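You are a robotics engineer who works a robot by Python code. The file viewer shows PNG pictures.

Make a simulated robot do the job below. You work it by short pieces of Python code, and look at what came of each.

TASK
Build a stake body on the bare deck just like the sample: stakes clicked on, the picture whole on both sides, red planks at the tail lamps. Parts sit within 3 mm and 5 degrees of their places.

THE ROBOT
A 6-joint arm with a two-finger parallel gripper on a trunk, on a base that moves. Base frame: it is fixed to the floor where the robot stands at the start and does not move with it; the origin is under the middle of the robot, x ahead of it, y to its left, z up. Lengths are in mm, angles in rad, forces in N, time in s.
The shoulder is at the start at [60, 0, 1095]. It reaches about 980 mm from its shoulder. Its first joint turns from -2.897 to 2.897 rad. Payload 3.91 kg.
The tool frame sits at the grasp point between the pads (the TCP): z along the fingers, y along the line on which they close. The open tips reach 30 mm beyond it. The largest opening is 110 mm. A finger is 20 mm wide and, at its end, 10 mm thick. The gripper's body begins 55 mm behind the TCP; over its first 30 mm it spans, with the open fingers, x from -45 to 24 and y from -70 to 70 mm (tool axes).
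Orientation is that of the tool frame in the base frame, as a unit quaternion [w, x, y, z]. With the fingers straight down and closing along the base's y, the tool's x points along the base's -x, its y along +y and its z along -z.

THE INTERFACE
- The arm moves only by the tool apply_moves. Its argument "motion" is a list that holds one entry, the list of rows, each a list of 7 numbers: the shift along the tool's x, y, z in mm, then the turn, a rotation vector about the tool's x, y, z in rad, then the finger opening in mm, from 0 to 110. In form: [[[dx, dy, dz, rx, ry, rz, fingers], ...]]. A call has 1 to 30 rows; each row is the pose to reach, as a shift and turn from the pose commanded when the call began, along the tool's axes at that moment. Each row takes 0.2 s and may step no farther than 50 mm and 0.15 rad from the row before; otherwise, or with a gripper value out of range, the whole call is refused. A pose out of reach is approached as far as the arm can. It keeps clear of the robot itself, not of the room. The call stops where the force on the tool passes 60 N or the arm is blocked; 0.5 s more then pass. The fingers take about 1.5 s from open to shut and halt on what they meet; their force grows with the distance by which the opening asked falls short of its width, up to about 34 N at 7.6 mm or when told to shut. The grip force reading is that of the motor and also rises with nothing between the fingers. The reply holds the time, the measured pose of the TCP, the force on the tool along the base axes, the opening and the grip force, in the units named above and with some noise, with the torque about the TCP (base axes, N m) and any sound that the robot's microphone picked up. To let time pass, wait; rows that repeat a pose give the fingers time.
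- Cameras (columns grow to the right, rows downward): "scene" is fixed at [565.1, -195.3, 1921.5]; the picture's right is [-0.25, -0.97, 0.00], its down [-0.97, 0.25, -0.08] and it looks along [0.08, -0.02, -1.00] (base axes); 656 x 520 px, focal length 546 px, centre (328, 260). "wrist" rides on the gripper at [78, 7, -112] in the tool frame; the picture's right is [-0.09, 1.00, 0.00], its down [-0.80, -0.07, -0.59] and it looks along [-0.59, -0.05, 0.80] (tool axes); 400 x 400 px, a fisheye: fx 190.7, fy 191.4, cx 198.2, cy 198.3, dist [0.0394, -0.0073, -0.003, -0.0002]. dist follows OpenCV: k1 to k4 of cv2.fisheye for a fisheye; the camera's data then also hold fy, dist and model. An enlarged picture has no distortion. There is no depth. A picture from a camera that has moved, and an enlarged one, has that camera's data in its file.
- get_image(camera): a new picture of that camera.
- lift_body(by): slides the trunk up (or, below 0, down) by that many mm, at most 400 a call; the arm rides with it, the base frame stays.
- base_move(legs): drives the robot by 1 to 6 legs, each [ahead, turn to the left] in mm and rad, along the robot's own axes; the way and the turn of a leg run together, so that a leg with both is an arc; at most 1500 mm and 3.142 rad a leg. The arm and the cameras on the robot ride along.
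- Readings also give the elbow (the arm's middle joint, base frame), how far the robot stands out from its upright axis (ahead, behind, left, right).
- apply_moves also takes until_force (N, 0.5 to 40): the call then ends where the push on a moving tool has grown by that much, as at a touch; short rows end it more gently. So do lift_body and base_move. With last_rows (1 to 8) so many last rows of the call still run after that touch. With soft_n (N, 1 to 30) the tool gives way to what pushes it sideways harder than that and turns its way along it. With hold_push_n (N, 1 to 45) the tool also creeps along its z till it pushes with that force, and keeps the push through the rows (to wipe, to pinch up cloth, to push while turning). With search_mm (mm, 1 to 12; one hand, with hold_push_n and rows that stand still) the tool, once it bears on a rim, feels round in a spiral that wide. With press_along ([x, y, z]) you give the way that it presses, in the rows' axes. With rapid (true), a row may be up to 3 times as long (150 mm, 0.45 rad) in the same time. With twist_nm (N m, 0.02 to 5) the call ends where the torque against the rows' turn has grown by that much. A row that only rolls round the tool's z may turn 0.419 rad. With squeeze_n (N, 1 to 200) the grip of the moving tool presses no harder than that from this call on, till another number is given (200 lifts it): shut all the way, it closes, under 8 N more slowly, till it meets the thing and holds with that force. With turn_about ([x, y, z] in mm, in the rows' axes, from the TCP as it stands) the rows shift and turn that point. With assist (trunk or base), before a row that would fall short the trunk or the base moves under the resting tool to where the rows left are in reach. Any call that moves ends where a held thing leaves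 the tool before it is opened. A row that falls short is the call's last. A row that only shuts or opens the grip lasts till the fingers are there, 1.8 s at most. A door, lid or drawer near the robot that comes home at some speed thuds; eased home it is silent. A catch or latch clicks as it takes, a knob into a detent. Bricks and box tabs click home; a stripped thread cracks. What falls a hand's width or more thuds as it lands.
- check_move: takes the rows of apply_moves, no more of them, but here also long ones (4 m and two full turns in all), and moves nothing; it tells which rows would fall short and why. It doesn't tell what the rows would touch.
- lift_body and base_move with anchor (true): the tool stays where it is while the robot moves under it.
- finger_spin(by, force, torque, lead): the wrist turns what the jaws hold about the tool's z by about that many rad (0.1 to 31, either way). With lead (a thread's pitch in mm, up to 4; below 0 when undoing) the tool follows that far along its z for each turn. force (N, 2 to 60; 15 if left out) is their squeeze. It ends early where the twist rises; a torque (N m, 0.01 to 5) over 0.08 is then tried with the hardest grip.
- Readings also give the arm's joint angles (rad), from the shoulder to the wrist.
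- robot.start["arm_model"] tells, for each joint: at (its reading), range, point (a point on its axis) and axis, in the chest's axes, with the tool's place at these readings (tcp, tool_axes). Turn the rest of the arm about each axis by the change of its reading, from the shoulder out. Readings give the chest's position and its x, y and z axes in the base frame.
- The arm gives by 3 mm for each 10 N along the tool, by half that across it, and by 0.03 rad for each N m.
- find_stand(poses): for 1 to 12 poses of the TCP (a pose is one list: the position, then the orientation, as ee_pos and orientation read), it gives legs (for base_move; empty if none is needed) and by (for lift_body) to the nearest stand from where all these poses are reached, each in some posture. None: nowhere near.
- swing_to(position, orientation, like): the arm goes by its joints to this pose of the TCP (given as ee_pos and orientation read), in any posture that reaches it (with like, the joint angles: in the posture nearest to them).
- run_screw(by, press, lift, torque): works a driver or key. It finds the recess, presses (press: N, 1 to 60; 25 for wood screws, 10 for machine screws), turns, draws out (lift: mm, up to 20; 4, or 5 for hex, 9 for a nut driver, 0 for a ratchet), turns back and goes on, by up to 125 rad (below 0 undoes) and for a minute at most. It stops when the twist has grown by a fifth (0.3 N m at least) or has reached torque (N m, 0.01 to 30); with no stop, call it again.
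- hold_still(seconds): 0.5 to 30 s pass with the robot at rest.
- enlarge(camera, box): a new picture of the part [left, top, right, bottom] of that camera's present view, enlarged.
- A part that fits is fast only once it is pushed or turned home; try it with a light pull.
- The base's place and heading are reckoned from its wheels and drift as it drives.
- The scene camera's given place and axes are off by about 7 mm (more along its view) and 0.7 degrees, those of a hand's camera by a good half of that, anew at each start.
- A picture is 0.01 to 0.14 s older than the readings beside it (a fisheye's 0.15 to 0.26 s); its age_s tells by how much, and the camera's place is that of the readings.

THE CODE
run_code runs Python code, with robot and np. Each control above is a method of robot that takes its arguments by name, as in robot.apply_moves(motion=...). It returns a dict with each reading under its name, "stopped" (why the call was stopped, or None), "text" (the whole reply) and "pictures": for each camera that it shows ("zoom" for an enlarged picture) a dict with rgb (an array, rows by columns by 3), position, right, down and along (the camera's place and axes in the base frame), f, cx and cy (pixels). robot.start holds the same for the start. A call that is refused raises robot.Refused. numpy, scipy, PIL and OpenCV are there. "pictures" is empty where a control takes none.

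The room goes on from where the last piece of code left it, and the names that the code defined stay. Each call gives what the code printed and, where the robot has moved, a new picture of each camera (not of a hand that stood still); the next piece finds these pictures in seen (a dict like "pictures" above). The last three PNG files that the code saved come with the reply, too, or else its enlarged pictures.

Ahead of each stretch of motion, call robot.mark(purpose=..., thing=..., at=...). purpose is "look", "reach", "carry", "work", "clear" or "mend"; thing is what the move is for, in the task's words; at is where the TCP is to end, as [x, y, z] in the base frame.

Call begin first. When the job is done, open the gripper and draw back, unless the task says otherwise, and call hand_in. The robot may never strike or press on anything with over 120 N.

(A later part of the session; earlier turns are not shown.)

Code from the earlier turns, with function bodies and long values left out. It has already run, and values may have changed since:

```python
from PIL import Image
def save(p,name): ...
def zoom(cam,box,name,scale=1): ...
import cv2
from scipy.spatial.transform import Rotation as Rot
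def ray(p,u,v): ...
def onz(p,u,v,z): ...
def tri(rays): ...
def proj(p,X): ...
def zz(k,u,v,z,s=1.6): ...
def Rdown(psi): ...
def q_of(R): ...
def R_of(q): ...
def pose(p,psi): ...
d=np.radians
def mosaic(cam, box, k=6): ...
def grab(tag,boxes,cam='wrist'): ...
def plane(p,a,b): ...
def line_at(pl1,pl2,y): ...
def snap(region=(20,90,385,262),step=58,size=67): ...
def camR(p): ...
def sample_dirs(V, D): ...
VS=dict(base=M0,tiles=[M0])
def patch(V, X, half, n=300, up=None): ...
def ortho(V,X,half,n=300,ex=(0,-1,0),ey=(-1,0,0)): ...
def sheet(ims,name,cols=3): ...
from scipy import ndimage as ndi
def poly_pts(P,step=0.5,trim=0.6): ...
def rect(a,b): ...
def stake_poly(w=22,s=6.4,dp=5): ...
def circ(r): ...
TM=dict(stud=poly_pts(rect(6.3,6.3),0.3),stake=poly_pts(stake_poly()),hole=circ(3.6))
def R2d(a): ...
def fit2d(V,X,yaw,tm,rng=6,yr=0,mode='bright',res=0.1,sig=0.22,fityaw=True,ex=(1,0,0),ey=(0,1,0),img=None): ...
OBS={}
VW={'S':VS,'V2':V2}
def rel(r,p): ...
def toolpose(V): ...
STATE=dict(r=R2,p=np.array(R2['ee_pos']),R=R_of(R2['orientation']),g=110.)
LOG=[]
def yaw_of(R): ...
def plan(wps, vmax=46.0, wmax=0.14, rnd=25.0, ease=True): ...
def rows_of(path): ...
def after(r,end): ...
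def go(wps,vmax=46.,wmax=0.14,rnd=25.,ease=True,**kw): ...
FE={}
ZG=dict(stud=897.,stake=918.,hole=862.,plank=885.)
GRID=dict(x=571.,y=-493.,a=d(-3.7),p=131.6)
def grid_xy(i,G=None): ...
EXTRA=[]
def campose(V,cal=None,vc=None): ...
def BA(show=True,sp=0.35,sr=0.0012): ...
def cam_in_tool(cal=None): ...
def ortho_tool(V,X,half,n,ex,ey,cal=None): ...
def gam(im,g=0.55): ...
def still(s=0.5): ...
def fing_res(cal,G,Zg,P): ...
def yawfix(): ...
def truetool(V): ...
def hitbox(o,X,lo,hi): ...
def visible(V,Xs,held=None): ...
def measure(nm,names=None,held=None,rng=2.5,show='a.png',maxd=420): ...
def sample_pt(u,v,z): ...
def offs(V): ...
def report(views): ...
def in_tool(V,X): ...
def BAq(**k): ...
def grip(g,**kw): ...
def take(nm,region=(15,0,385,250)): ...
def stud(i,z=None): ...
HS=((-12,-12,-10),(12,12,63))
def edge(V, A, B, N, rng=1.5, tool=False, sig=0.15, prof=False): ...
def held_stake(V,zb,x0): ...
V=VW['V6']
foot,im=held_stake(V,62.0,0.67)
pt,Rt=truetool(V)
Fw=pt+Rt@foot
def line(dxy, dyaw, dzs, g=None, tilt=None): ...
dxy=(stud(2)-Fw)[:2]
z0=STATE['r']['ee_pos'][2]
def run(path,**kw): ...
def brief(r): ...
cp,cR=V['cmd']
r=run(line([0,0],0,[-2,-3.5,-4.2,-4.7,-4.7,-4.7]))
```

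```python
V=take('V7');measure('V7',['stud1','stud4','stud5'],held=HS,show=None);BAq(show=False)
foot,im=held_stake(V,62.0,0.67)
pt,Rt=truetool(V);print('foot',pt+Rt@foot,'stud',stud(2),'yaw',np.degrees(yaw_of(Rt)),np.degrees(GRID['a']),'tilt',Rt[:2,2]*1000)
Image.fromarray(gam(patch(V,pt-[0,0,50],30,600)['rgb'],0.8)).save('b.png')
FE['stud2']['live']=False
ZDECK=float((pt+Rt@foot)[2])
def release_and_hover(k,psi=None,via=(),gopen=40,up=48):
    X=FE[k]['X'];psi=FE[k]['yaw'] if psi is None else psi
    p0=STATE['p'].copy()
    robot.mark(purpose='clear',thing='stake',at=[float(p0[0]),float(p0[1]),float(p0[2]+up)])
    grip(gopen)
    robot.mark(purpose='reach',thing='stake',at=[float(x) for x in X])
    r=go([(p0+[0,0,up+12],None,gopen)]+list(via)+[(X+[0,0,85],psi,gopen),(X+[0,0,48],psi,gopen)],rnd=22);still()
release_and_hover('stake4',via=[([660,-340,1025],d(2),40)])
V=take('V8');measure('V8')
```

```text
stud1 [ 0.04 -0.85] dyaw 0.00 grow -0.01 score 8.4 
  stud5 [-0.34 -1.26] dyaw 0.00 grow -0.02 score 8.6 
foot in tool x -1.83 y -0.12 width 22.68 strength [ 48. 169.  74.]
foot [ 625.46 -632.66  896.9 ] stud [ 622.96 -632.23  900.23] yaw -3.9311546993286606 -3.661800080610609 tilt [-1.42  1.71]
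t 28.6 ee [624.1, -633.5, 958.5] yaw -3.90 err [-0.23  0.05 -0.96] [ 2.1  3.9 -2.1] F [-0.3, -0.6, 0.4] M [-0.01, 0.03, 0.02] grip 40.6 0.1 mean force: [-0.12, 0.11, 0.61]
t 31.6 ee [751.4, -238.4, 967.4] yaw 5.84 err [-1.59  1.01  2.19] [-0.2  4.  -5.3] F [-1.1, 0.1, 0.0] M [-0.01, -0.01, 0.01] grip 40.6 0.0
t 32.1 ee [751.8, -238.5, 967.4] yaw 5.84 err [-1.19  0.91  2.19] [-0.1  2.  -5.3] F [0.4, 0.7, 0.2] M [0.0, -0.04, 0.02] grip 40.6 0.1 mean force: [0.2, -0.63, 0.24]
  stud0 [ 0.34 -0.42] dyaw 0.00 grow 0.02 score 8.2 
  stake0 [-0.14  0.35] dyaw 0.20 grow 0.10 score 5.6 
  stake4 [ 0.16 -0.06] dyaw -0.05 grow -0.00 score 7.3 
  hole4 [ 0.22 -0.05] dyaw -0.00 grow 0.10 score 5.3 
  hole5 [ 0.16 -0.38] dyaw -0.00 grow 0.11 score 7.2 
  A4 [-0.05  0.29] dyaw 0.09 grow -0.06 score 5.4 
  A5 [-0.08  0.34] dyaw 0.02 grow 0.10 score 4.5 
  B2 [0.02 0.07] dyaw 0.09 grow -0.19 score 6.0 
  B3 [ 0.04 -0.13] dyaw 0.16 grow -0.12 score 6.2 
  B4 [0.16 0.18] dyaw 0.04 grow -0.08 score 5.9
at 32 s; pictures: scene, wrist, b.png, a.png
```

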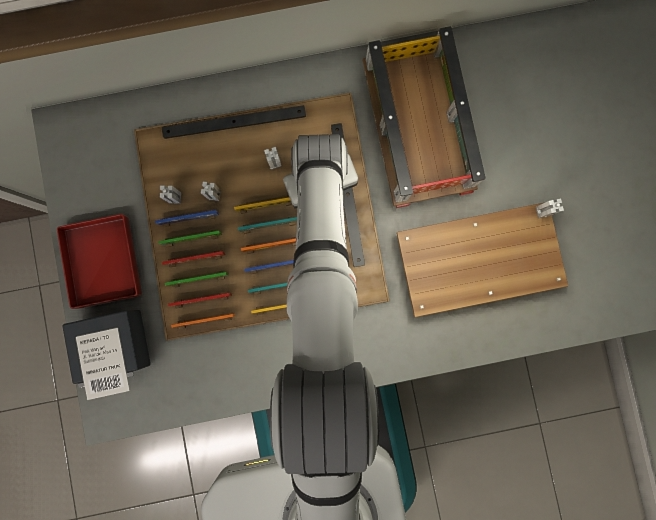

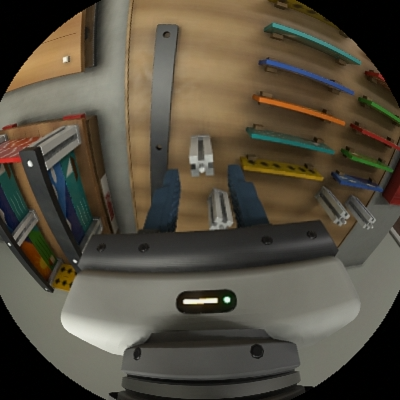

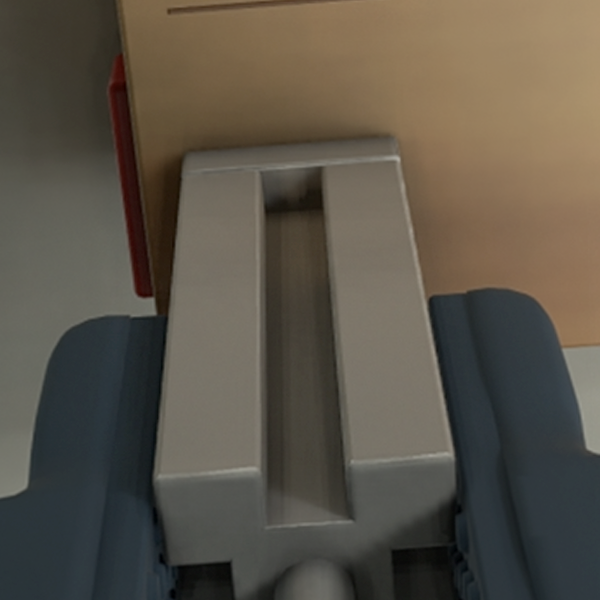

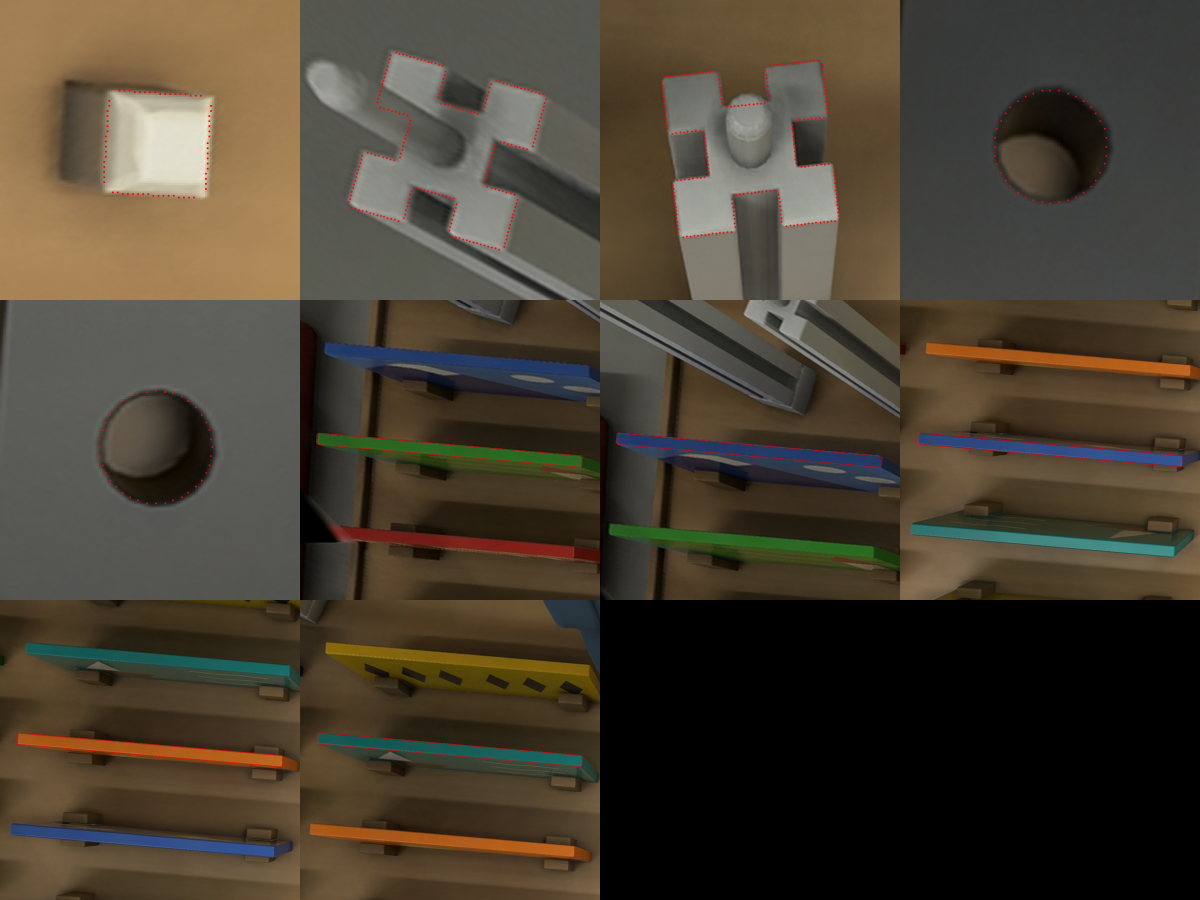

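```python
def held_stake(V,zb,x0):
    xf=x0+11
    ex=edge(V,[xf,-8,zb],[xf,8,zb],[1,0,0],1.2,True)
    xf+=ex[0]
    l=edge(V,[xf,-11,zb-5],[xf,-11,zb-1],[0,1,0],1.0,True);r_=edge(V,[xf,11,zb-5],[xf,11,zb-1],[0,1,0],1.0,True)
    im=gam(ortho_tool(V,[xf,0,zb],16,320,(0,1,0),(-1,0,0)),0.7).copy()
    for y in(-11+l[0],11+r_[0]): cv2.circle(im,(int(159.5+y*10),160),2,(255,0,0),-1)
    print('foot in tool x %.2f (expected %.2f) y %.2f width %.2f'%(xf-11,x0,(l[0]+r_[0])/2,22+r_[0]-l[0]),'strength',np.round([ex[1],l[1],r_[1]]))
    return np.array([xf-11,(l[0]+r_[0])/2,zb]),im
ZG['set']=ZG['stud']+57.5
for i in range(6): FE['set%d'%i]=dict(X=np.r_[grid_xy(i),ZG['set']],yaw=GRID['a'],tm='stake',zg='set',live=False)
FE['set2']['live']=True
EXTRA[:]=[fing_res,lambda cal,G,Zg,P: np.array([(G['p']-130)/0.1,(Zg['set']-Zg['stud']-57.5)/1.5])]
NV=[8]
def newview(names=None,held=None,show='a.png',region=(15,0,385,250),ba=False):
    NV[0]+=1;nm='V%d'%NV[0];V=take(nm,region);measure(nm,names,held=held,show=show)
    if any(v==nm for v,f in OBS): BAq(show=ba);print('view fix',V['vc'][:3],V['vc'][3:]*1000)
    else: print('NO FEATURES')
    return V
HELD={}
def pick_stake(k,V,psi=None):
    X=FE[k]['X'];psi=FE[k]['yaw'] if psi is None else psi
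    pt,Rt=truetool(V);dl=X-pt
    robot.mark(purpose='reach',thing='stake',at=[float(x) for x in X])
    Rn=Rot.from_euler('z',psi-yaw_of(Rt))*STATE['R']
    e0=np.array(STATE['r']['ee_pos'])
    r=go([(STATE['p']+[dl[0],dl[1],-8],Rn,None),(STATE['p']+dl,Rn,None)],vmax=28,rnd=5)
    if r['stopped']: raise RuntimeError('stopped')
    r=grip(0);FE[k]['live']=False
    now=pt+np.array(r['ee_pos'])-e0;it=Rt.T@(X-now);HELD['it']=it;print('stake top in tool',it)
    assert 20<r['grip_width']<23
def carry_stake(i,via):
    T=stud(i,ZG['stud']+8+62+HELD['it'][2]);p0=STATE['p'].copy()
    robot.mark(purpose='carry',thing='stake',at=[float(T[0]),float(T[1]),958.])
    u=np.array(via[-1][0],float)-T;u[2]=0;u/=np.linalg.norm(u)
    r=go([(p0+[0,0,HELD.get('up',62)],None,0)]+list(via)+[(T+u*20+[0,0,HELD.get('over',22)],GRID['a'],0),(T,GRID['a'],0)],rnd=22);still()
    V=newview(held=HS)
    foot,im=held_stake(V,62+HELD['it'][2],HELD['it'][0]);Image.fromarray(im).save('b.png')
    pt,Rt=truetool(V);Fw=pt+Rt@foot
    print('foot',Fw,'stud',stud(i),'dyaw',np.degrees(GRID['a']-yaw_of(Rt)),'tilt',Rt[:2,2]*1000)
    HELD.update(Fw=Fw,dxy=(stud(i)-Fw)[:2],dyaw=GRID['a']-yaw_of(Rt),i=i)
BAq()
pick_stake('stake4',V)
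carry_stake(5,[([640,-310,995],d(2),0),([565,-480,998],d(-2),0)])
```

```text
cost 12.2 n 85 cam in tool [  81.45    2.32 -111.82] +- [0.26 0.29 0.39] rot mrad [ 1.28 -0.17 -0.75] +- [1.58 1.4  1.37]
scene [4.04 0.86 9.06] [-4.11  1.03  9.91] grid [ 566.39 -498.31   -3.67  130.04] +- [0.43 0.36 0.   0.09] {'hole': 861.9, 'plank': 882.0, 'set': 957.8, 'stake': 917.2, 'stud': 900.3} [0.61 0.59 1.59 0.61 0.52]
worst [(('V2', 'A5'), 0.29), (('V2', 'A1'), 0.23), (('V3', 'hole4'), 0.2), (('V2', 'B2'), 0.19), (('V2', 'stud5'), 0.18)]
V3 [-0.38 -0.33  0.23] [0.29 0.65 0.69]
V4 [-0.87 -0.25 -0.07] [-0.28  1.26 -1.37]
V5 [ 0.39 -0.15 -0.16] [0.32 0.13 0.4 ]
V6 [ 0.15 -0.24  0.6 ] [ 0.13 -0.56  0.47]
V7 [ 0.06  0.98 -0.31] [ 0.82  0.02 -0.07]
V8 [-0.13  0.14 -0.18] [-0.09 -0.1  -1.17]
t 33.0 ee [753.6, -239.0, 917.8] yaw 6.42 err [0.64 1.65 2.56] [-0.1  2.  -0.1] F [-0.8, -0.5, -0.5] M [0.04, 0.01, 0.01] grip 40.6 0.1
t 33.8 ee [753.9, -238.9, 917.6] yaw 6.42 err [0.94 1.75 2.36] [-0.1  2.  -0.1] F [0.1, -1.0, 0.2] M [-0.01, -0.01, 0.02] grip 21.5 34.7 mean force: [-0.05, 0.29, 0.44]
stake top in tool [ 2.2  -0.62  0.17]
t 37.1 ee [493.8, -623.6, 972.4] yaw -3.44 err [0.62 0.32 1.97] [0.1 2.  4.1] F [-0.2, -0.1, -0.3] M [0.03, 0.02, -0.04] grip 21.5 34.2
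t 37.6 ee [493.7, -623.1, 971.9] yaw -3.44 err [0.52 0.82 1.47] [0.1 2.  4.1] F [0.0, 0.2, -0.8] M [0.02, -0.01, 0.02] grip 21.5 34.4 mean force: [-0.19, 0.16, -0.35]
  stud3 [0.2  0.74] dyaw 0.00 grow 0.03 score 8.1 
  stud4 [ 0.04 -0.32] dyaw -0.00 grow -0.07 score 8.5 
view fix [ 0.14  0.52 -0.26] [-0.76  0.05 -0.1 ]
foot in tool x 2.12 (expected 2.20) y 0.44 width 21.60 strength [15. 12.  4.]
foot [ 491.12 -622.66  909.32] stud [ 493.17 -624.05  900.32] dyaw -0.1753282051838604 tilt [ 0.9  -0.75]
at 38 s; pictures: scene, wrist, a.png, b.png
```

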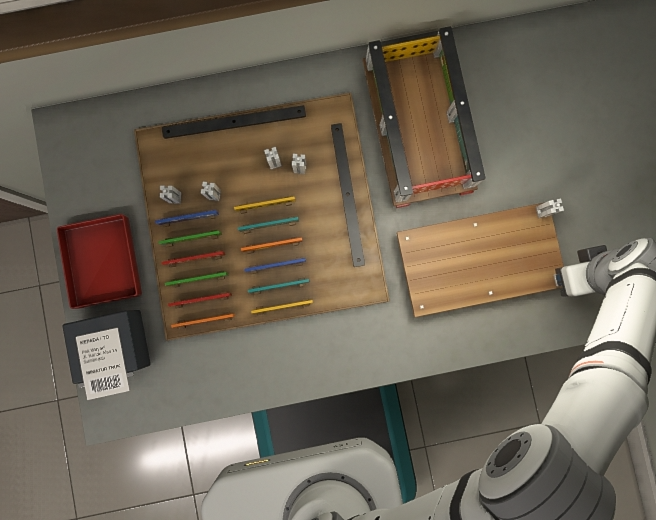

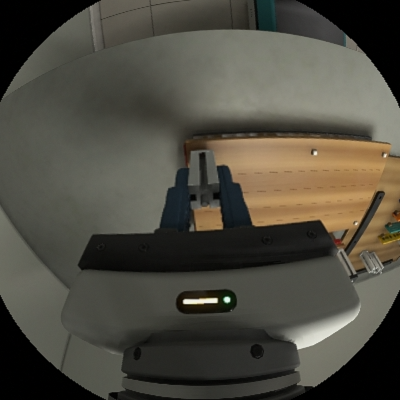

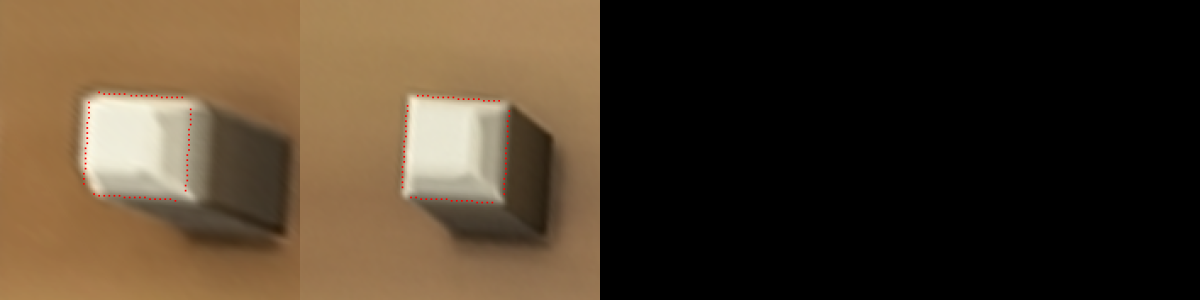

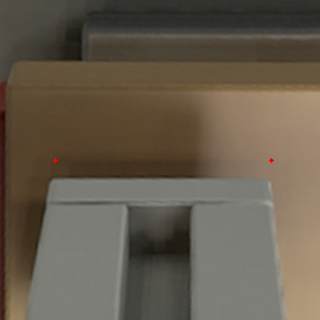

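```python
from scipy.signal import find_peaks
def held_stake(V,zb,x0):
    xf=x0+11
    off,g=edge(V,[xf,-8,zb],[xf,8,zb],[1,0,0],3.5,True,prof=True)
    pk,_=find_peaks(g,height=max(25,0.3*g.max()));xf+=off[pk[-1]]
    l=edge(V,[xf,-11,zb-5],[xf,-11,zb-1],[0,1,0],1.0,True);r_=edge(V,[xf,11,zb-5],[xf,11,zb-1],[0,1,0],1.0,True)
    im=gam(ortho_tool(V,[xf,0,zb],16,320,(0,1,0),(-1,0,0)),0.7).copy()
    for y in(-11+l[0],11+r_[0]): cv2.circle(im,(int(159.5+y*10),160),2,(255,0,0),-1)
    print('foot in tool x %.2f (expected %.2f) y %.2f width %.2f'%(xf-11,x0,(l[0]+r_[0])/2,22+r_[0]-l[0]),'peaks',np.round(off[pk],1),np.round(g[pk]),'sides',np.round([l[1],r_[1]]))
    return np.array([xf-11,np.clip((l[0]+r_[0])/2,-.2,.2),zb]),im
_measure=measure
def measure(nm,names=None,**k):
    o=campose(VW[nm])[0]
    names=[n for n in (names or FE) if not(FE[n]['tm']=='stud' and np.abs((FE[n]['X']-o)[:2]).max()/(o[2]-FE[n]['X'][2])>1.1)]
    if names: _measure(nm,names,**k)
OBS.pop(('V9','stud3'));BAq(show=False)
V=VW['V9'];foot,im=held_stake(V,62.1,1.0);Image.fromarray(im).save('b.png')
pt,Rt=truetool(V);Fw=pt+Rt@foot;print(Fw,stud(5))
HELD.update(Fw=Fw,dxy=(stud(5)-Fw)[:2],dyaw=GRID['a']-yaw_of(Rt),i=5)
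def campos(r): return np.array(r['pictures']['wrist']['position'])
def press_stake():
    i=HELD['i'];h=HELD['Fw'][2]-(ZG['stud']-4.2);c0=campos(STATE['r']) if 'wrist' in STATE['r']['pictures'] else np.array(VW['V%d'%NV[0]]['base']['position'])
    robot.mark(purpose='work',thing='stake',at=[*map(float,grid_xy(i)),958.])
    dz=[2.5,5]+list(np.arange(7,h+8,1.6))
    r=run(line(HELD['dxy'],HELD['dyaw'],dz),until_force=8)
    zf=HELD['Fw'][2]+campos(r)[2]-c0[2];print('foot z',round(zf,1),'moved',campos(r)-c0)
    if 'snap' not in r['text'] and 'click' not in r['text']: return False
    c1=campos(r)
    r=run(line([0,0],0,[-0.8,-1.4,-1.4,-1.4]));print('rose',campos(r)-c1)
    ok=campos(r)[2]-c1[2]<0.8
    if ok: FE['stud%d'%i]['live']=False;FE['set%d'%i]['live']=True
    return ok
if np.linalg.norm(HELD['dxy'])<3 and abs(foot[0]-0.25)<0.5: print(press_stake())
```

```text
foot in tool x 0.30 (expected 1.00) y 0.08 width 22.00 peaks [-2.9 -0.7] [ 44. 135.] sides [132.  40.]
[ 492.74 -623.33  909.71] [ 493.21 -623.97  900.25]
t 40.0 ee [493.7, -624.3, 960.4] yaw -3.90 err [0.05 0.26 1.47] [ 0.   0.  -0.7] F [-0.1, 0.4, 0.5] M [-0.04, 0.03, 0.0] grip 21.5 33.7 heard: snap stopped in row 10: the force on the tool changed by as much as was asked; the commanded pose now lies on the row's line, as far along as the tool got
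Traceback (most recent call last):
  File "code38", line 33, in <module>
    if np.linalg.norm(HELD['dxy'])<3 and abs(foot[0]-0.25)<0.5: print(press_stake())
                                                                      ~~~~~~~~~~~^^
  File "code38", line 26, in press_stake
    zf=HELD['Fw'][2]+campos(r)[2]-c0[2];print('foot z',round(zf,1),'moved',campos(r)-c0)
                     ~~~~~~^^^
  File "code38", line 20, in campos
    def campos(r): return np.array(r['pictures']['wrist']['position'])
                                   ~~~~~~~~~~~~~^^^^^^^^^
KeyError: 'wrist'
at 40 s; pictures: scene, wrist, b.png
```

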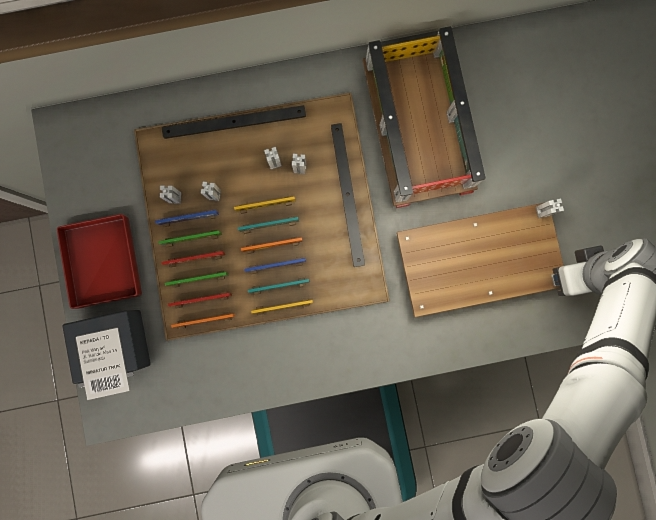

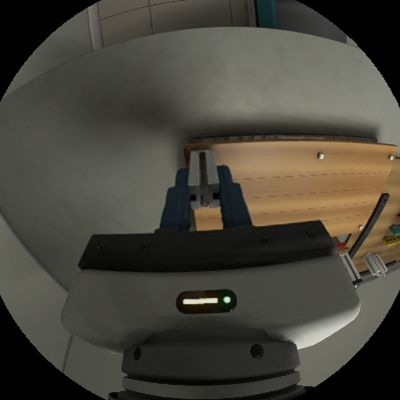

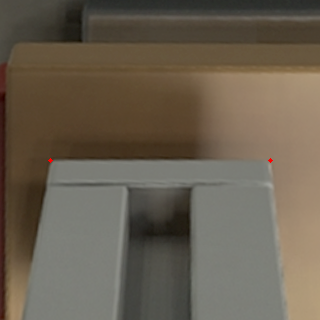

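```python
def campos(r=None): return np.array(robot.get_image(camera='wrist')['pictures']['wrist']['position'])
def pull_test():
    i=HELD['i'];c1=campos()
    r=run(line([0,0],0,[-0.9,-1.6,-1.6,-1.6]));dz=campos()-c1;print('rose',dz)
    ok=dz[2]<0.8 and r['mean force'][2]<-1.0
    if ok: FE['stud%d'%i]['live']=False;FE['set%d'%i]['live']=True
    return ok
def press_stake():
    i=HELD['i'];h=HELD['Fw'][2]-(ZG['stud']-4.2);c0=campos()
    robot.mark(purpose='work',thing='stake',at=[*map(float,grid_xy(i)),958.])
    dz=[2.5,5]+list(np.arange(7,h+8,1.6))
    r=run(line(HELD['dxy'],HELD['dyaw'],dz),until_force=8)
    c=campos()-c0;print('foot z',round(HELD['Fw'][2]+c[2],1),'moved',c)
    if 'snap' not in r['text'] and 'click' not in r['text']: return False
    return pull_test()
c=campos()-np.array(V['base']['position']);print('foot',HELD['Fw']+c)
ok=pull_test();print(ok)
if ok:
    release_and_hover('stake3',via=[([640,-380,1030],d(-10),40)])
    V=newview()
```

```text
foot [ 492.84 -623.33  896.71]
t 40.9 ee [493.7, -624.2, 960.4] yaw -3.90 err [ 0.05  0.36 -0.13] [ 0.1  2.  -0.7] F [-0.1, -2.9, -4.1] M [-0.06, 0.03, -0.01] grip 21.5 33.8 mean force: [-0.21, -2.87, -4.35]
rose [0.  0.2 0. ]
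True
t 42.1 ee [493.7, -624.8, 960.3] yaw -3.90 err [ 0.05 -0.24 -0.23] [ 0.1  2.  -0.7] F [-1.1, 0.0, -0.3] M [0.03, 0.0, -0.01] grip 40.2 0.1 mean force: [-0.35, -0.14, -0.78]
t 45.6 ee [831.5, -214.1, 965.3] yaw -20.98 err [0.12 0.07 0.12] [-2.   0.4 -2. ] F [0.1, 0.6, 0.3] M [0.01, 0.01, 0.0] grip 40.2 0.1
t 46.1 ee [831.5, -214.4, 965.5] yaw -20.85 err [ 0.12 -0.23  0.32] [-0.4 -2.   0.3] F [0.2, -0.9, -0.1] M [-0.04, -0.02, 0.01] grip 40.2 0.1 mean force: [0.03, -0.37, -0.45]
  stake1 [-0.78 -1.53] dyaw -0.01 grow 0.01 score 7.3 
  stake3 [-0.65 -1.62] dyaw 0.11 grow -0.02 score 6.7 
  hole0 [-0.69 -1.37] dyaw -0.00 grow -0.28 score 6.3 
  hole1 [-0.64 -1.59] dyaw -0.00 grow -0.25 score 6.7 
  hole2 [-0.67 -1.79] dyaw 0.00 grow -0.21 score 6.9 
  hole4 [-0.85 -1.7 ] dyaw 0.00 grow 0.04 score 7.8 
  B4 [-0.9  -1.72] dyaw 0.02 grow -0.20 score 6.4 
  B5 [-0.77 -1.7 ] dyaw 0.10 grow -0.15 score 6.5 
view fix [ 0.6   1.22 -0.16] [ 0.41 -0.1  -0.11]
at 46 s; pictures: scene, wrist, a.png
```

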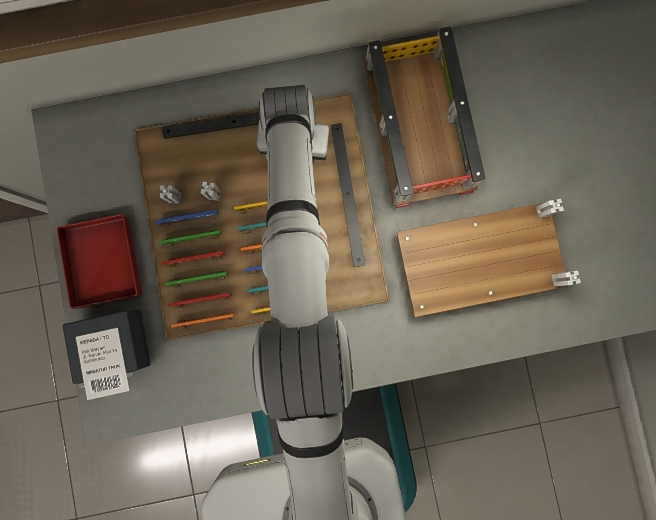

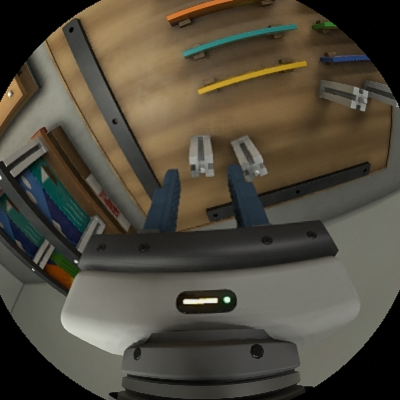

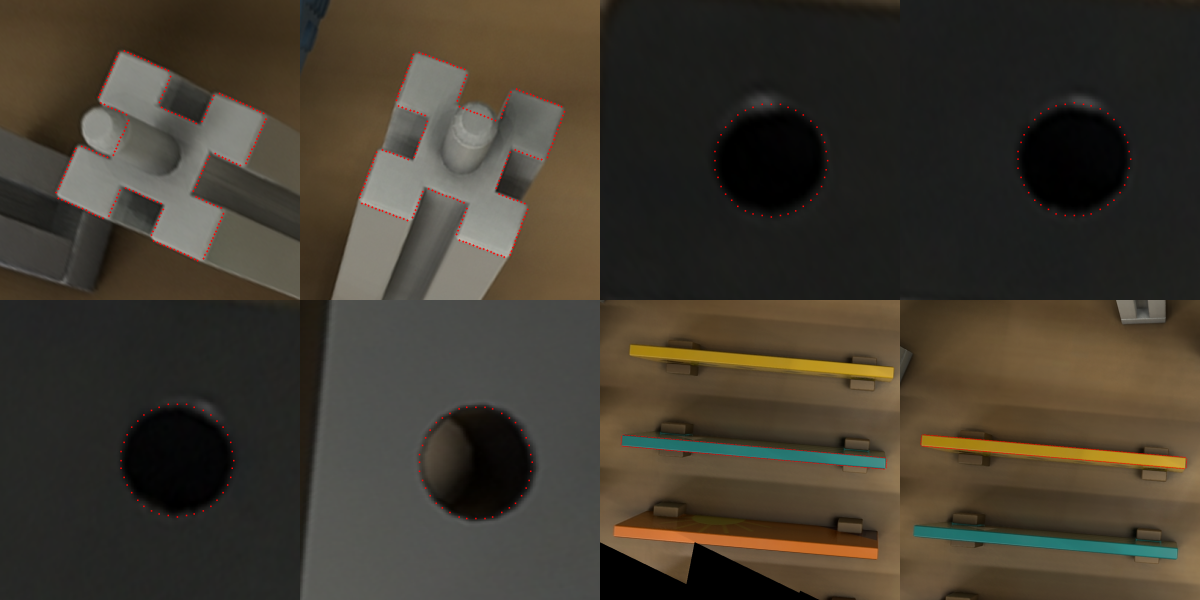

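```python
def pick_stake(k,V,psi=None,g=None):
    X=FE[k]['X'];psi=FE[k]['yaw'] if psi is None else psi
    pt,Rt=truetool(V);dl=X-pt
    robot.mark(purpose='reach',thing='stake',at=[float(x) for x in X])
    Rn=Rot.from_euler('z',psi-yaw_of(Rt))*STATE['R']
    r=go([(STATE['p']+[dl[0],dl[1],-8],Rn,g),(STATE['p']+dl,Rn,g)],vmax=28,rnd=5)
    if r['stopped']: raise RuntimeError('stopped')
    r=grip(0);FE[k]['live']=False
    now=pt+campos()-np.array(V['base']['position']);it=Rt.T@(X-now);print('stake top in tool',it)
    HELD['it']=it*0.5
    assert 20<r['grip_width']<23
pick_stake('stake3',V,g=32)
carry_stake(1,[([740,-260,992],d(-12),0),([648,-330,995],d(-5),0)])
```

```text
t 47.2 ee [831.8, -214.5, 916.6] yaw -20.85 err [0.71 0.98 0.16] [0. 0. 1.] F [0.6, 0.2, -0.3] M [-0.02, 0.03, 0.04] grip 32.5 0.1
t 47.9 ee [831.8, -214.6, 918.1] yaw -20.85 err [0.71 0.88 1.66] [-2.   0.4  1. ] F [-0.1, -0.4, -0.3] M [-0.01, 0.03, -0.02] grip 21.7 34.3 mean force: [-0.1, 0.09, 0.12]
stake top in tool [ 0.19 -0.3  -0.66]
t 50.9 ee [630.8, -501.6, 972.0] yaw -3.55 err [-0.29  1.04  1.9 ] [6.1 1.8 2.2] F [-0.6, 0.1, 0.5] M [0.0, -0.02, -0.03] grip 21.5 34.3
t 51.4 ee [630.9, -501.4, 972.0] yaw -3.55 err [-0.19  1.24  1.9 ] [6.1 1.8 2.2] F [-0.1, 0.2, -1.2] M [-0.05, 0.03, 0.02] grip 21.5 33.8 mean force: [-0.26, 0.48, -0.31]
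  stud0 [-0.16 -0.11] dyaw 0.00 grow 0.04 score 8.6 
  stud4 [-0.04 -0.25] dyaw 0.00 grow -0.03 score 8.3 
  hole4 [-0.19  0.22] dyaw 0.00 grow -0.32 score 6.9 
  hole5 [-0.3  -0.11] dyaw 0.00 grow -0.26 score 7.9 
  set2 [ 0.73 -1.67] dyaw -0.03 grow 0.14 score 6.4 
view fix [ 0.1   0.15 -0.05] [ 0.17  0.24 -0.86]
foot in tool x 1.43 (expected 0.09) y 0.30 width 21.80 peaks [-0.6  1.3] [ 42. 116.] sides [68. 97.]
foot [ 630.03 -500.98  909.04] stud [ 631.07 -502.66  900.44] dyaw -0.14905468164869418 tilt [-0.94  3.83]
at 51 s; pictures: scene, wrist, a.png, b.png
```

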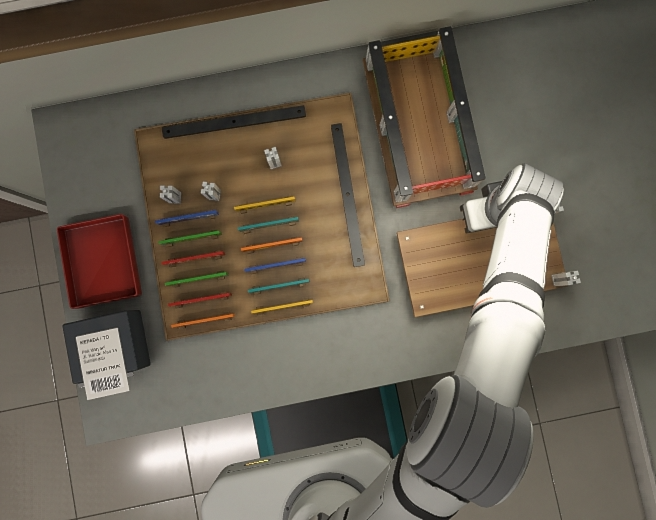

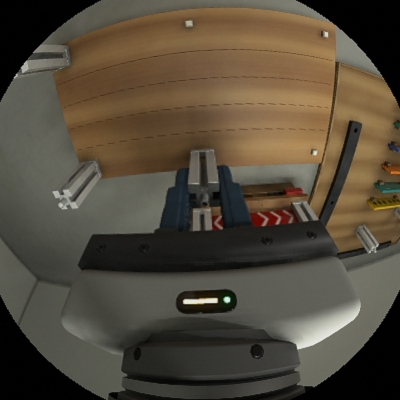

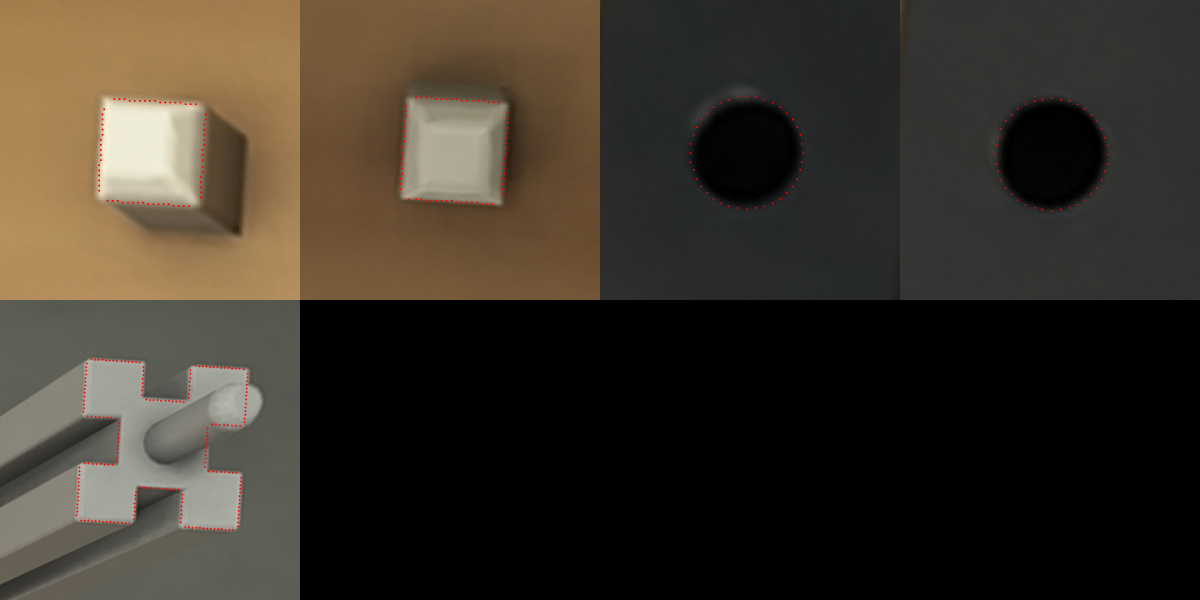

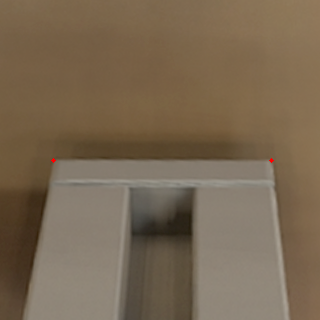

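```python
HELD['dxy']+=[-0.38,0];HELD['Fw'][2]-=0.9
ok=press_stake();print(ok)
if ok:
    release_and_hover('stake2',via=[([655,-340,1030],d(-2),40)])
    V=newview()
```

```text
t 53.4 ee [631.0, -503.9, 960.0] yaw -4.01 err [-0.75  0.42  1.9 ] [ 2.  -0.1 -3.2] F [0.0, 0.3, -2.4] M [-0.11, -0.04, 0.01] grip 21.5 34.4 heard: snap stopped in row 8: the force on the tool changed by as much as was asked; the commanded pose now lies on the row's line, as far along as the tool got
foot z 897.5 moved [  1.    0.8 -10.6]
t 54.3 ee [631.0, -503.9, 960.0] yaw -4.01 err [-0.75  0.42  0.3 ] [ 2.  -0.1 -3.2] F [-2.0, 1.2, -4.8] M [-0.2, -0.1, -0.01] grip 21.5 34.2 mean force: [-1.02, 1.04, -5.15]
rose [ 0.1 -0.1  0. ]
True
t 56.0 ee [631.3, -503.9, 959.8] yaw -4.01 err [-0.45  0.42  0.1 ] [ 2.  -0.1 -3.2] F [-0.5, -0.9, 0.5] M [0.01, 0.01, 0.04] grip 40.7 0.0 mean force: [-0.47, 0.13, -0.04]
t 59.1 ee [854.3, -169.0, 969.0] yaw 1.83 err [-0.42  0.29  3.67] [-2.  -0.  -2.2] F [0.8, -0.5, 0.1] M [0.02, 0.02, -0.01] grip 40.7 0.1
t 59.6 ee [854.1, -169.2, 969.1] yaw 1.83 err [-0.62  0.09  3.77] [-2.  -0.  -2.2] F [0.4, -0.3, -0.3] M [0.01, 0.03, 0.0] grip 40.7 0.1 mean force: [-0.14, -0.05, -0.29]
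  stake0 [-0.95 -1.59] dyaw -0.19 grow -0.06 score 6.4 
  stake1 [-0.94 -0.97] dyaw 0.05 grow -0.06 score 7.2 
  stake2 [-1.23 -0.06] dyaw -0.08 grow -0.09 score 6.8 
  hole0 [-1.44 -1.21] dyaw 0.00 grow -0.29 score 6.4 
  hole3 [-1.41  0.48] dyaw -0.00 grow -0.20 score 6.4 
  hole4 [-0.85  0.6 ] dyaw -0.00 grow -0.02 score 8.4 
  A5 [-0.44 -0.34] dyaw -0.04 grow 0.07 score 6.0 
  B3 [-0.26  0.44] dyaw -0.02 grow -0.25 score 6.0 
  B4 [-0.59 -0.81] dyaw -0.15 grow -0.19 score 6.1 
  B5 [-0.77 -0.87] dyaw -0.07 grow -0.06 score 7.1 
view fix [0.41 0.17 0.8 ] [-0.55 -0.8   0.97]
at 60 s; pictures: scene, wrist, a.png
```

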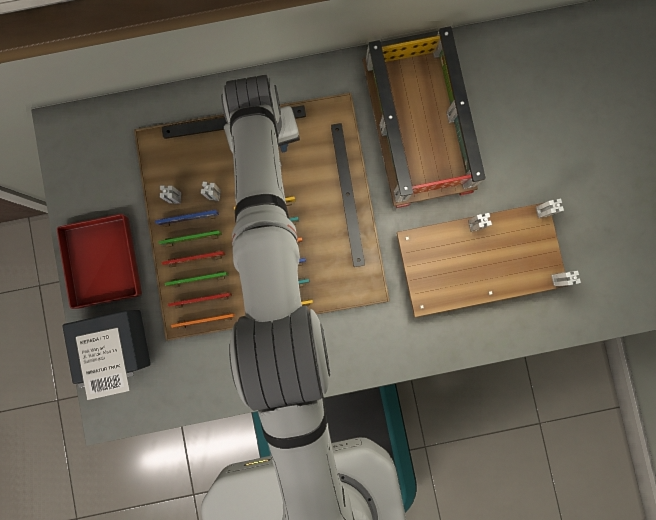

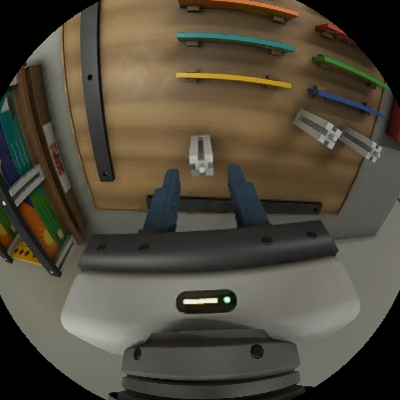

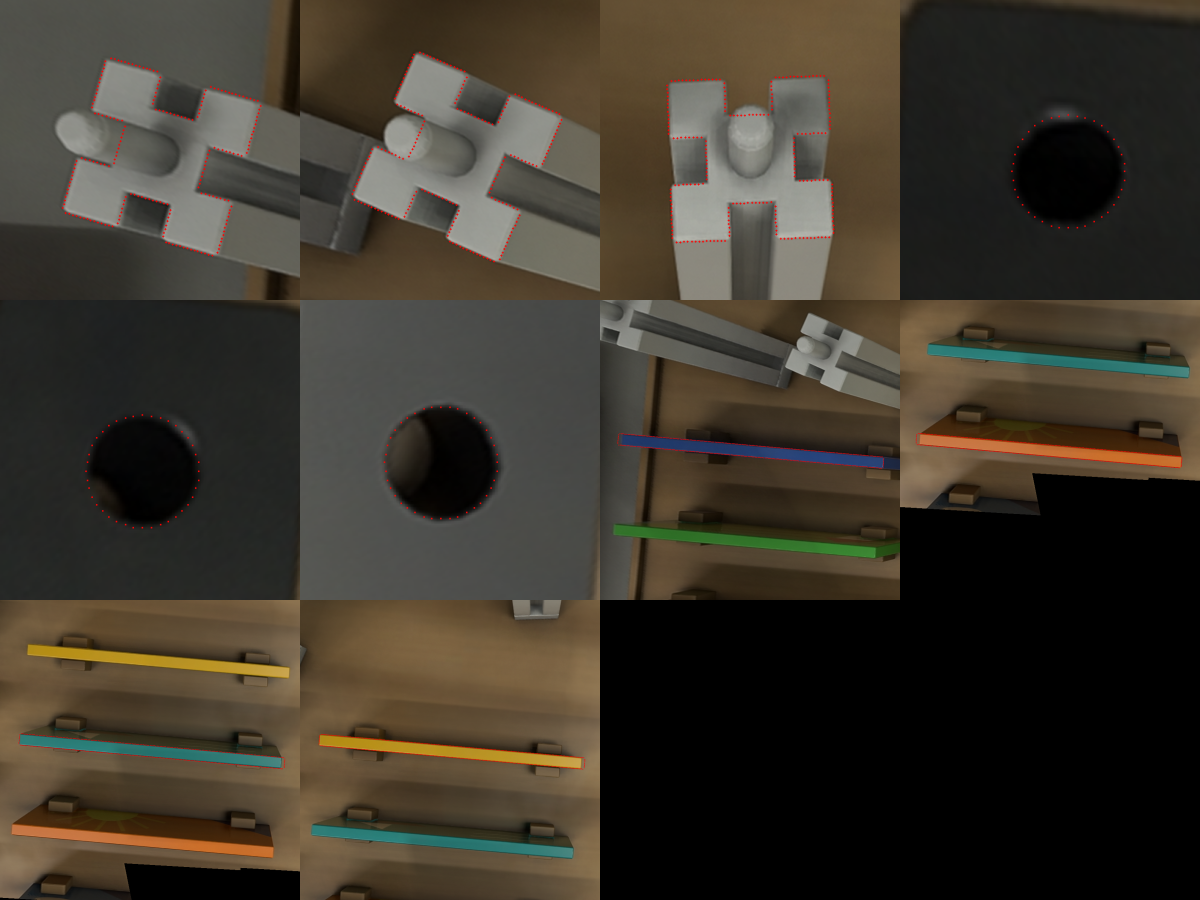

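```python
def plank_len(V,k):
    X=FE[k]['X'];a=FE[k]['yaw'];e1=np.r_[np.cos(a),np.sin(a),0];e2=np.r_[-np.sin(a),np.cos(a),0]
    u=[edge(V,X+s*58*e1-1.5*e2,X+s*58*e1+1.5*e2,s*e1,1.8)[0] for s in(-1,1)]
    w=[edge(V,X+s*2.5*e2-15*e1,X+s*2.5*e2+15*e1,s*e2,0.8)[0] for s in(-1,1)]
    return round(116+sum(u),2),round(5+sum(w),2)
print([plank_len(V,k) for k in('B3','B4','B5')],[plank_len(VS,k) for k in('B0','B1','B3')])
def plank_tm(L):
    p,n=poly_pts(rect(L,5.0),0.5);e=np.abs(n[:,0])>.5
    return (np.r_[p,np.repeat(p[e],6,0)],np.r_[n,np.repeat(n[e],6,0)])
TM['plank']=plank_tm(116.1);TM['hole']=circ(3.55)
pick_stake('stake2',V)
carry_stake(4,[([740,-250,995],d(0),0),([600,-350,1000],d(-2),0)])
```

```text
[(np.float64(116.04), np.float64(4.76)), (np.float64(116.2), np.float64(4.52)), (np.float64(116.24), np.float64(4.96))] [(np.float64(116.44), np.float64(4.96)), (np.float64(116.44), np.float64(4.56)), (np.float64(116.52), np.float64(4.72))]
t 60.6 ee [855.0, -170.2, 918.6] yaw 2.29 err [0.41 0.59 3.22] [-2.   2.   2.3] F [0.3, 0.6, 0.3] M [0.02, -0.02, -0.01] grip 40.7 0.1
t 61.3 ee [854.7, -169.7, 918.1] yaw 2.29 err [0.11 1.09 2.72] [-2.   2.   2.3] F [-0.6, 0.2, 1.3] M [-0.01, 0.0, -0.02] grip 21.7 34.0 mean force: [-0.06, 0.39, 0.01]
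stake top in tool [0.99 1.33 1.44]
t 64.7 ee [500.5, -494.3, 974.8] yaw -3.67 err [-0.77  0.05  3.69] [ 1.9 -2.1  0.1] F [-0.5, -0.3, -0.7] M [0.0, -0.02, -0.02] grip 21.3 33.8
t 65.2 ee [500.6, -494.0, 974.5] yaw -3.67 err [-0.67  0.35  3.39] [ 1.9 -2.1  0.1] F [0.2, 0.6, -0.2] M [0.03, -0.02, 0.0] grip 21.3 34.3 mean force: [0.29, 0.45, -0.33]
  stud3 [-0.22 -1.36] dyaw 0.00 grow 0.01 score 8.9 
  hole5 [-0.34 -1.27] dyaw 0.00 grow -0.17 score 8.2 
  set5 [-0.18 -1.67] dyaw -0.13 grow 0.04 score 7.0 
view fix [ 0.22  0.91 -0.06] [ 0.87 -0.03  0.25]
foot in tool x 0.19 (expected 0.49) y 0.04 width 21.92 peaks [-0.3] [145.] sides [95. 38.]
foot [ 500.29 -493.9   910.6 ] stud [ 501.24 -494.48  900.38] dyaw -0.01883131631440335 tilt [2.74 1.57]
at 65 s; pictures: scene, wrist, a.png, b.png
```

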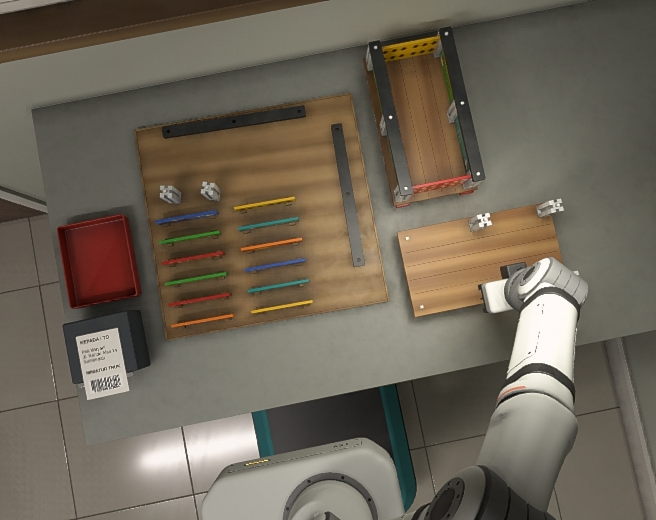

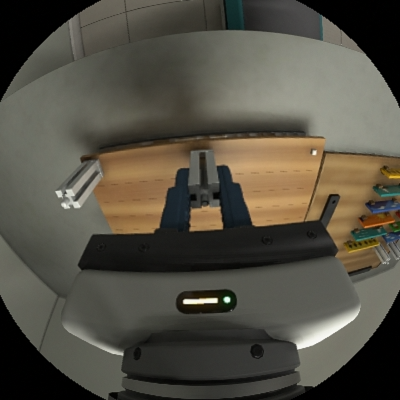

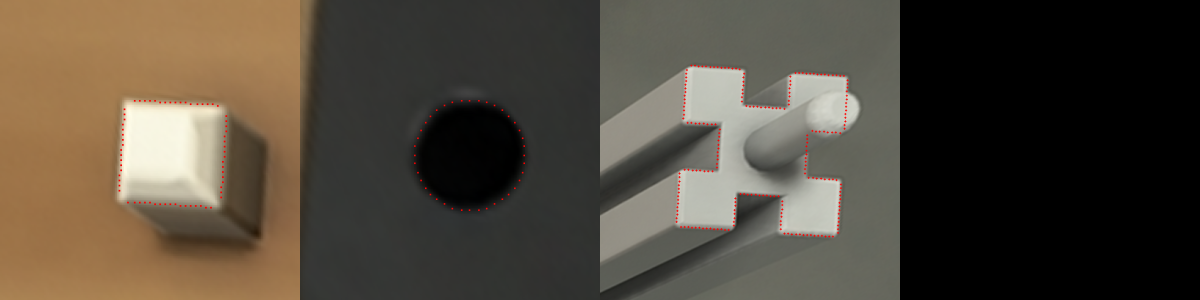

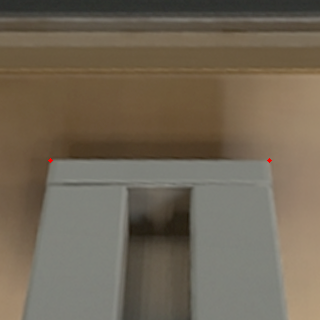

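```python
ok=press_stake();print(ok)
if ok:
    release_and_hover('stake1',via=[([600,-340,1030],d(-10),40)])
    V=newview()
```

```text
t 67.8 ee [500.9, -495.0, 961.2] yaw -3.67 err [-1.33 -0.07  3.39] [ 2.  -0.1  0.4] F [-0.7, 0.2, 1.0] M [0.01, 0.05, 0.0] grip 21.3 34.1 heard: snap stopped in row 10: the force on the tool changed by as much as was asked; the commanded pose now lies on the row's line, as far along as the tool got
foot z 897.5 moved [  1.6   0.  -13.1]
t 68.7 ee [501.0, -495.0, 961.2] yaw -3.78 err [-1.23 -0.07  1.79] [ 2.  -0.1 -1.6] F [-3.4, -1.6, -4.1] M [-0.06, 0.04, 0.0] grip 21.3 33.7 mean force: [-3.34, -2.74, -3.95]
rose [0.2 0.1 0.1]
True
t 69.9 ee [501.0, -495.1, 961.0] yaw -3.78 err [-1.23 -0.17  1.59] [ 2.  -0.1 -1.6] F [0.1, -0.4, 0.1] M [0.02, 0.01, 0.0] grip 40.5 0.2 mean force: [-0.28, 0.08, -0.14]
t 73.6 ee [823.4, -37.0, 968.2] yaw -24.13 err [0.42 2.41 3.03] [ 4.3  1.1 -1.8] F [-0.7, 0.4, 0.0] M [0.04, 0.01, 0.0] grip 40.5 0.0
t 74.1 ee [823.3, -37.4, 968.5] yaw -24.12 err [0.32 2.01 3.33] [ 6.3  0.7 -1.8] F [0.1, 0.5, -0.5] M [-0.03, -0.03, -0.02] grip 40.5 0.1 mean force: [0.02, 0.11, 0.37]
  stake0 [ 0.37 -1.39] dyaw 0.04 grow -0.05 score 6.4 
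  stake1 [ 0.23 -1.45] dyaw -0.09 grow -0.00 score 6.4 
  hole0 [ 0.42 -1.79] dyaw 0.00 grow -0.10 score 7.3 
  hole4 [-0.4  -2.24] dyaw 0.00 grow -0.10 score 8.0 
  A3 [ 0.07 -0.96] dyaw -0.07 grow -0.11 score 5.6 
  A4 [ 0.3  -1.93] dyaw -0.16 grow -0.07 score 6.0 
  A5 [ 0.25 -1.94] dyaw -0.18 grow -0.05 score 5.8 
  B2 [-0.22 -1.11] dyaw -0.14 grow -0.10 score 6.3 
  B3 [-0.14 -1.15] dyaw -0.12 grow -0.27 score 6.6 
  B4 [-0.09 -1.24] dyaw -0.16 grow -0.22 score 7.0 
  B5 [ 0.03 -1.11] dyaw -0.10 grow -0.22 score 6.3 
view fix [-0.09  0.68 -0.11] [1.32 0.25 2.07]
at 74 s; pictures: scene, wrist, a.png
```

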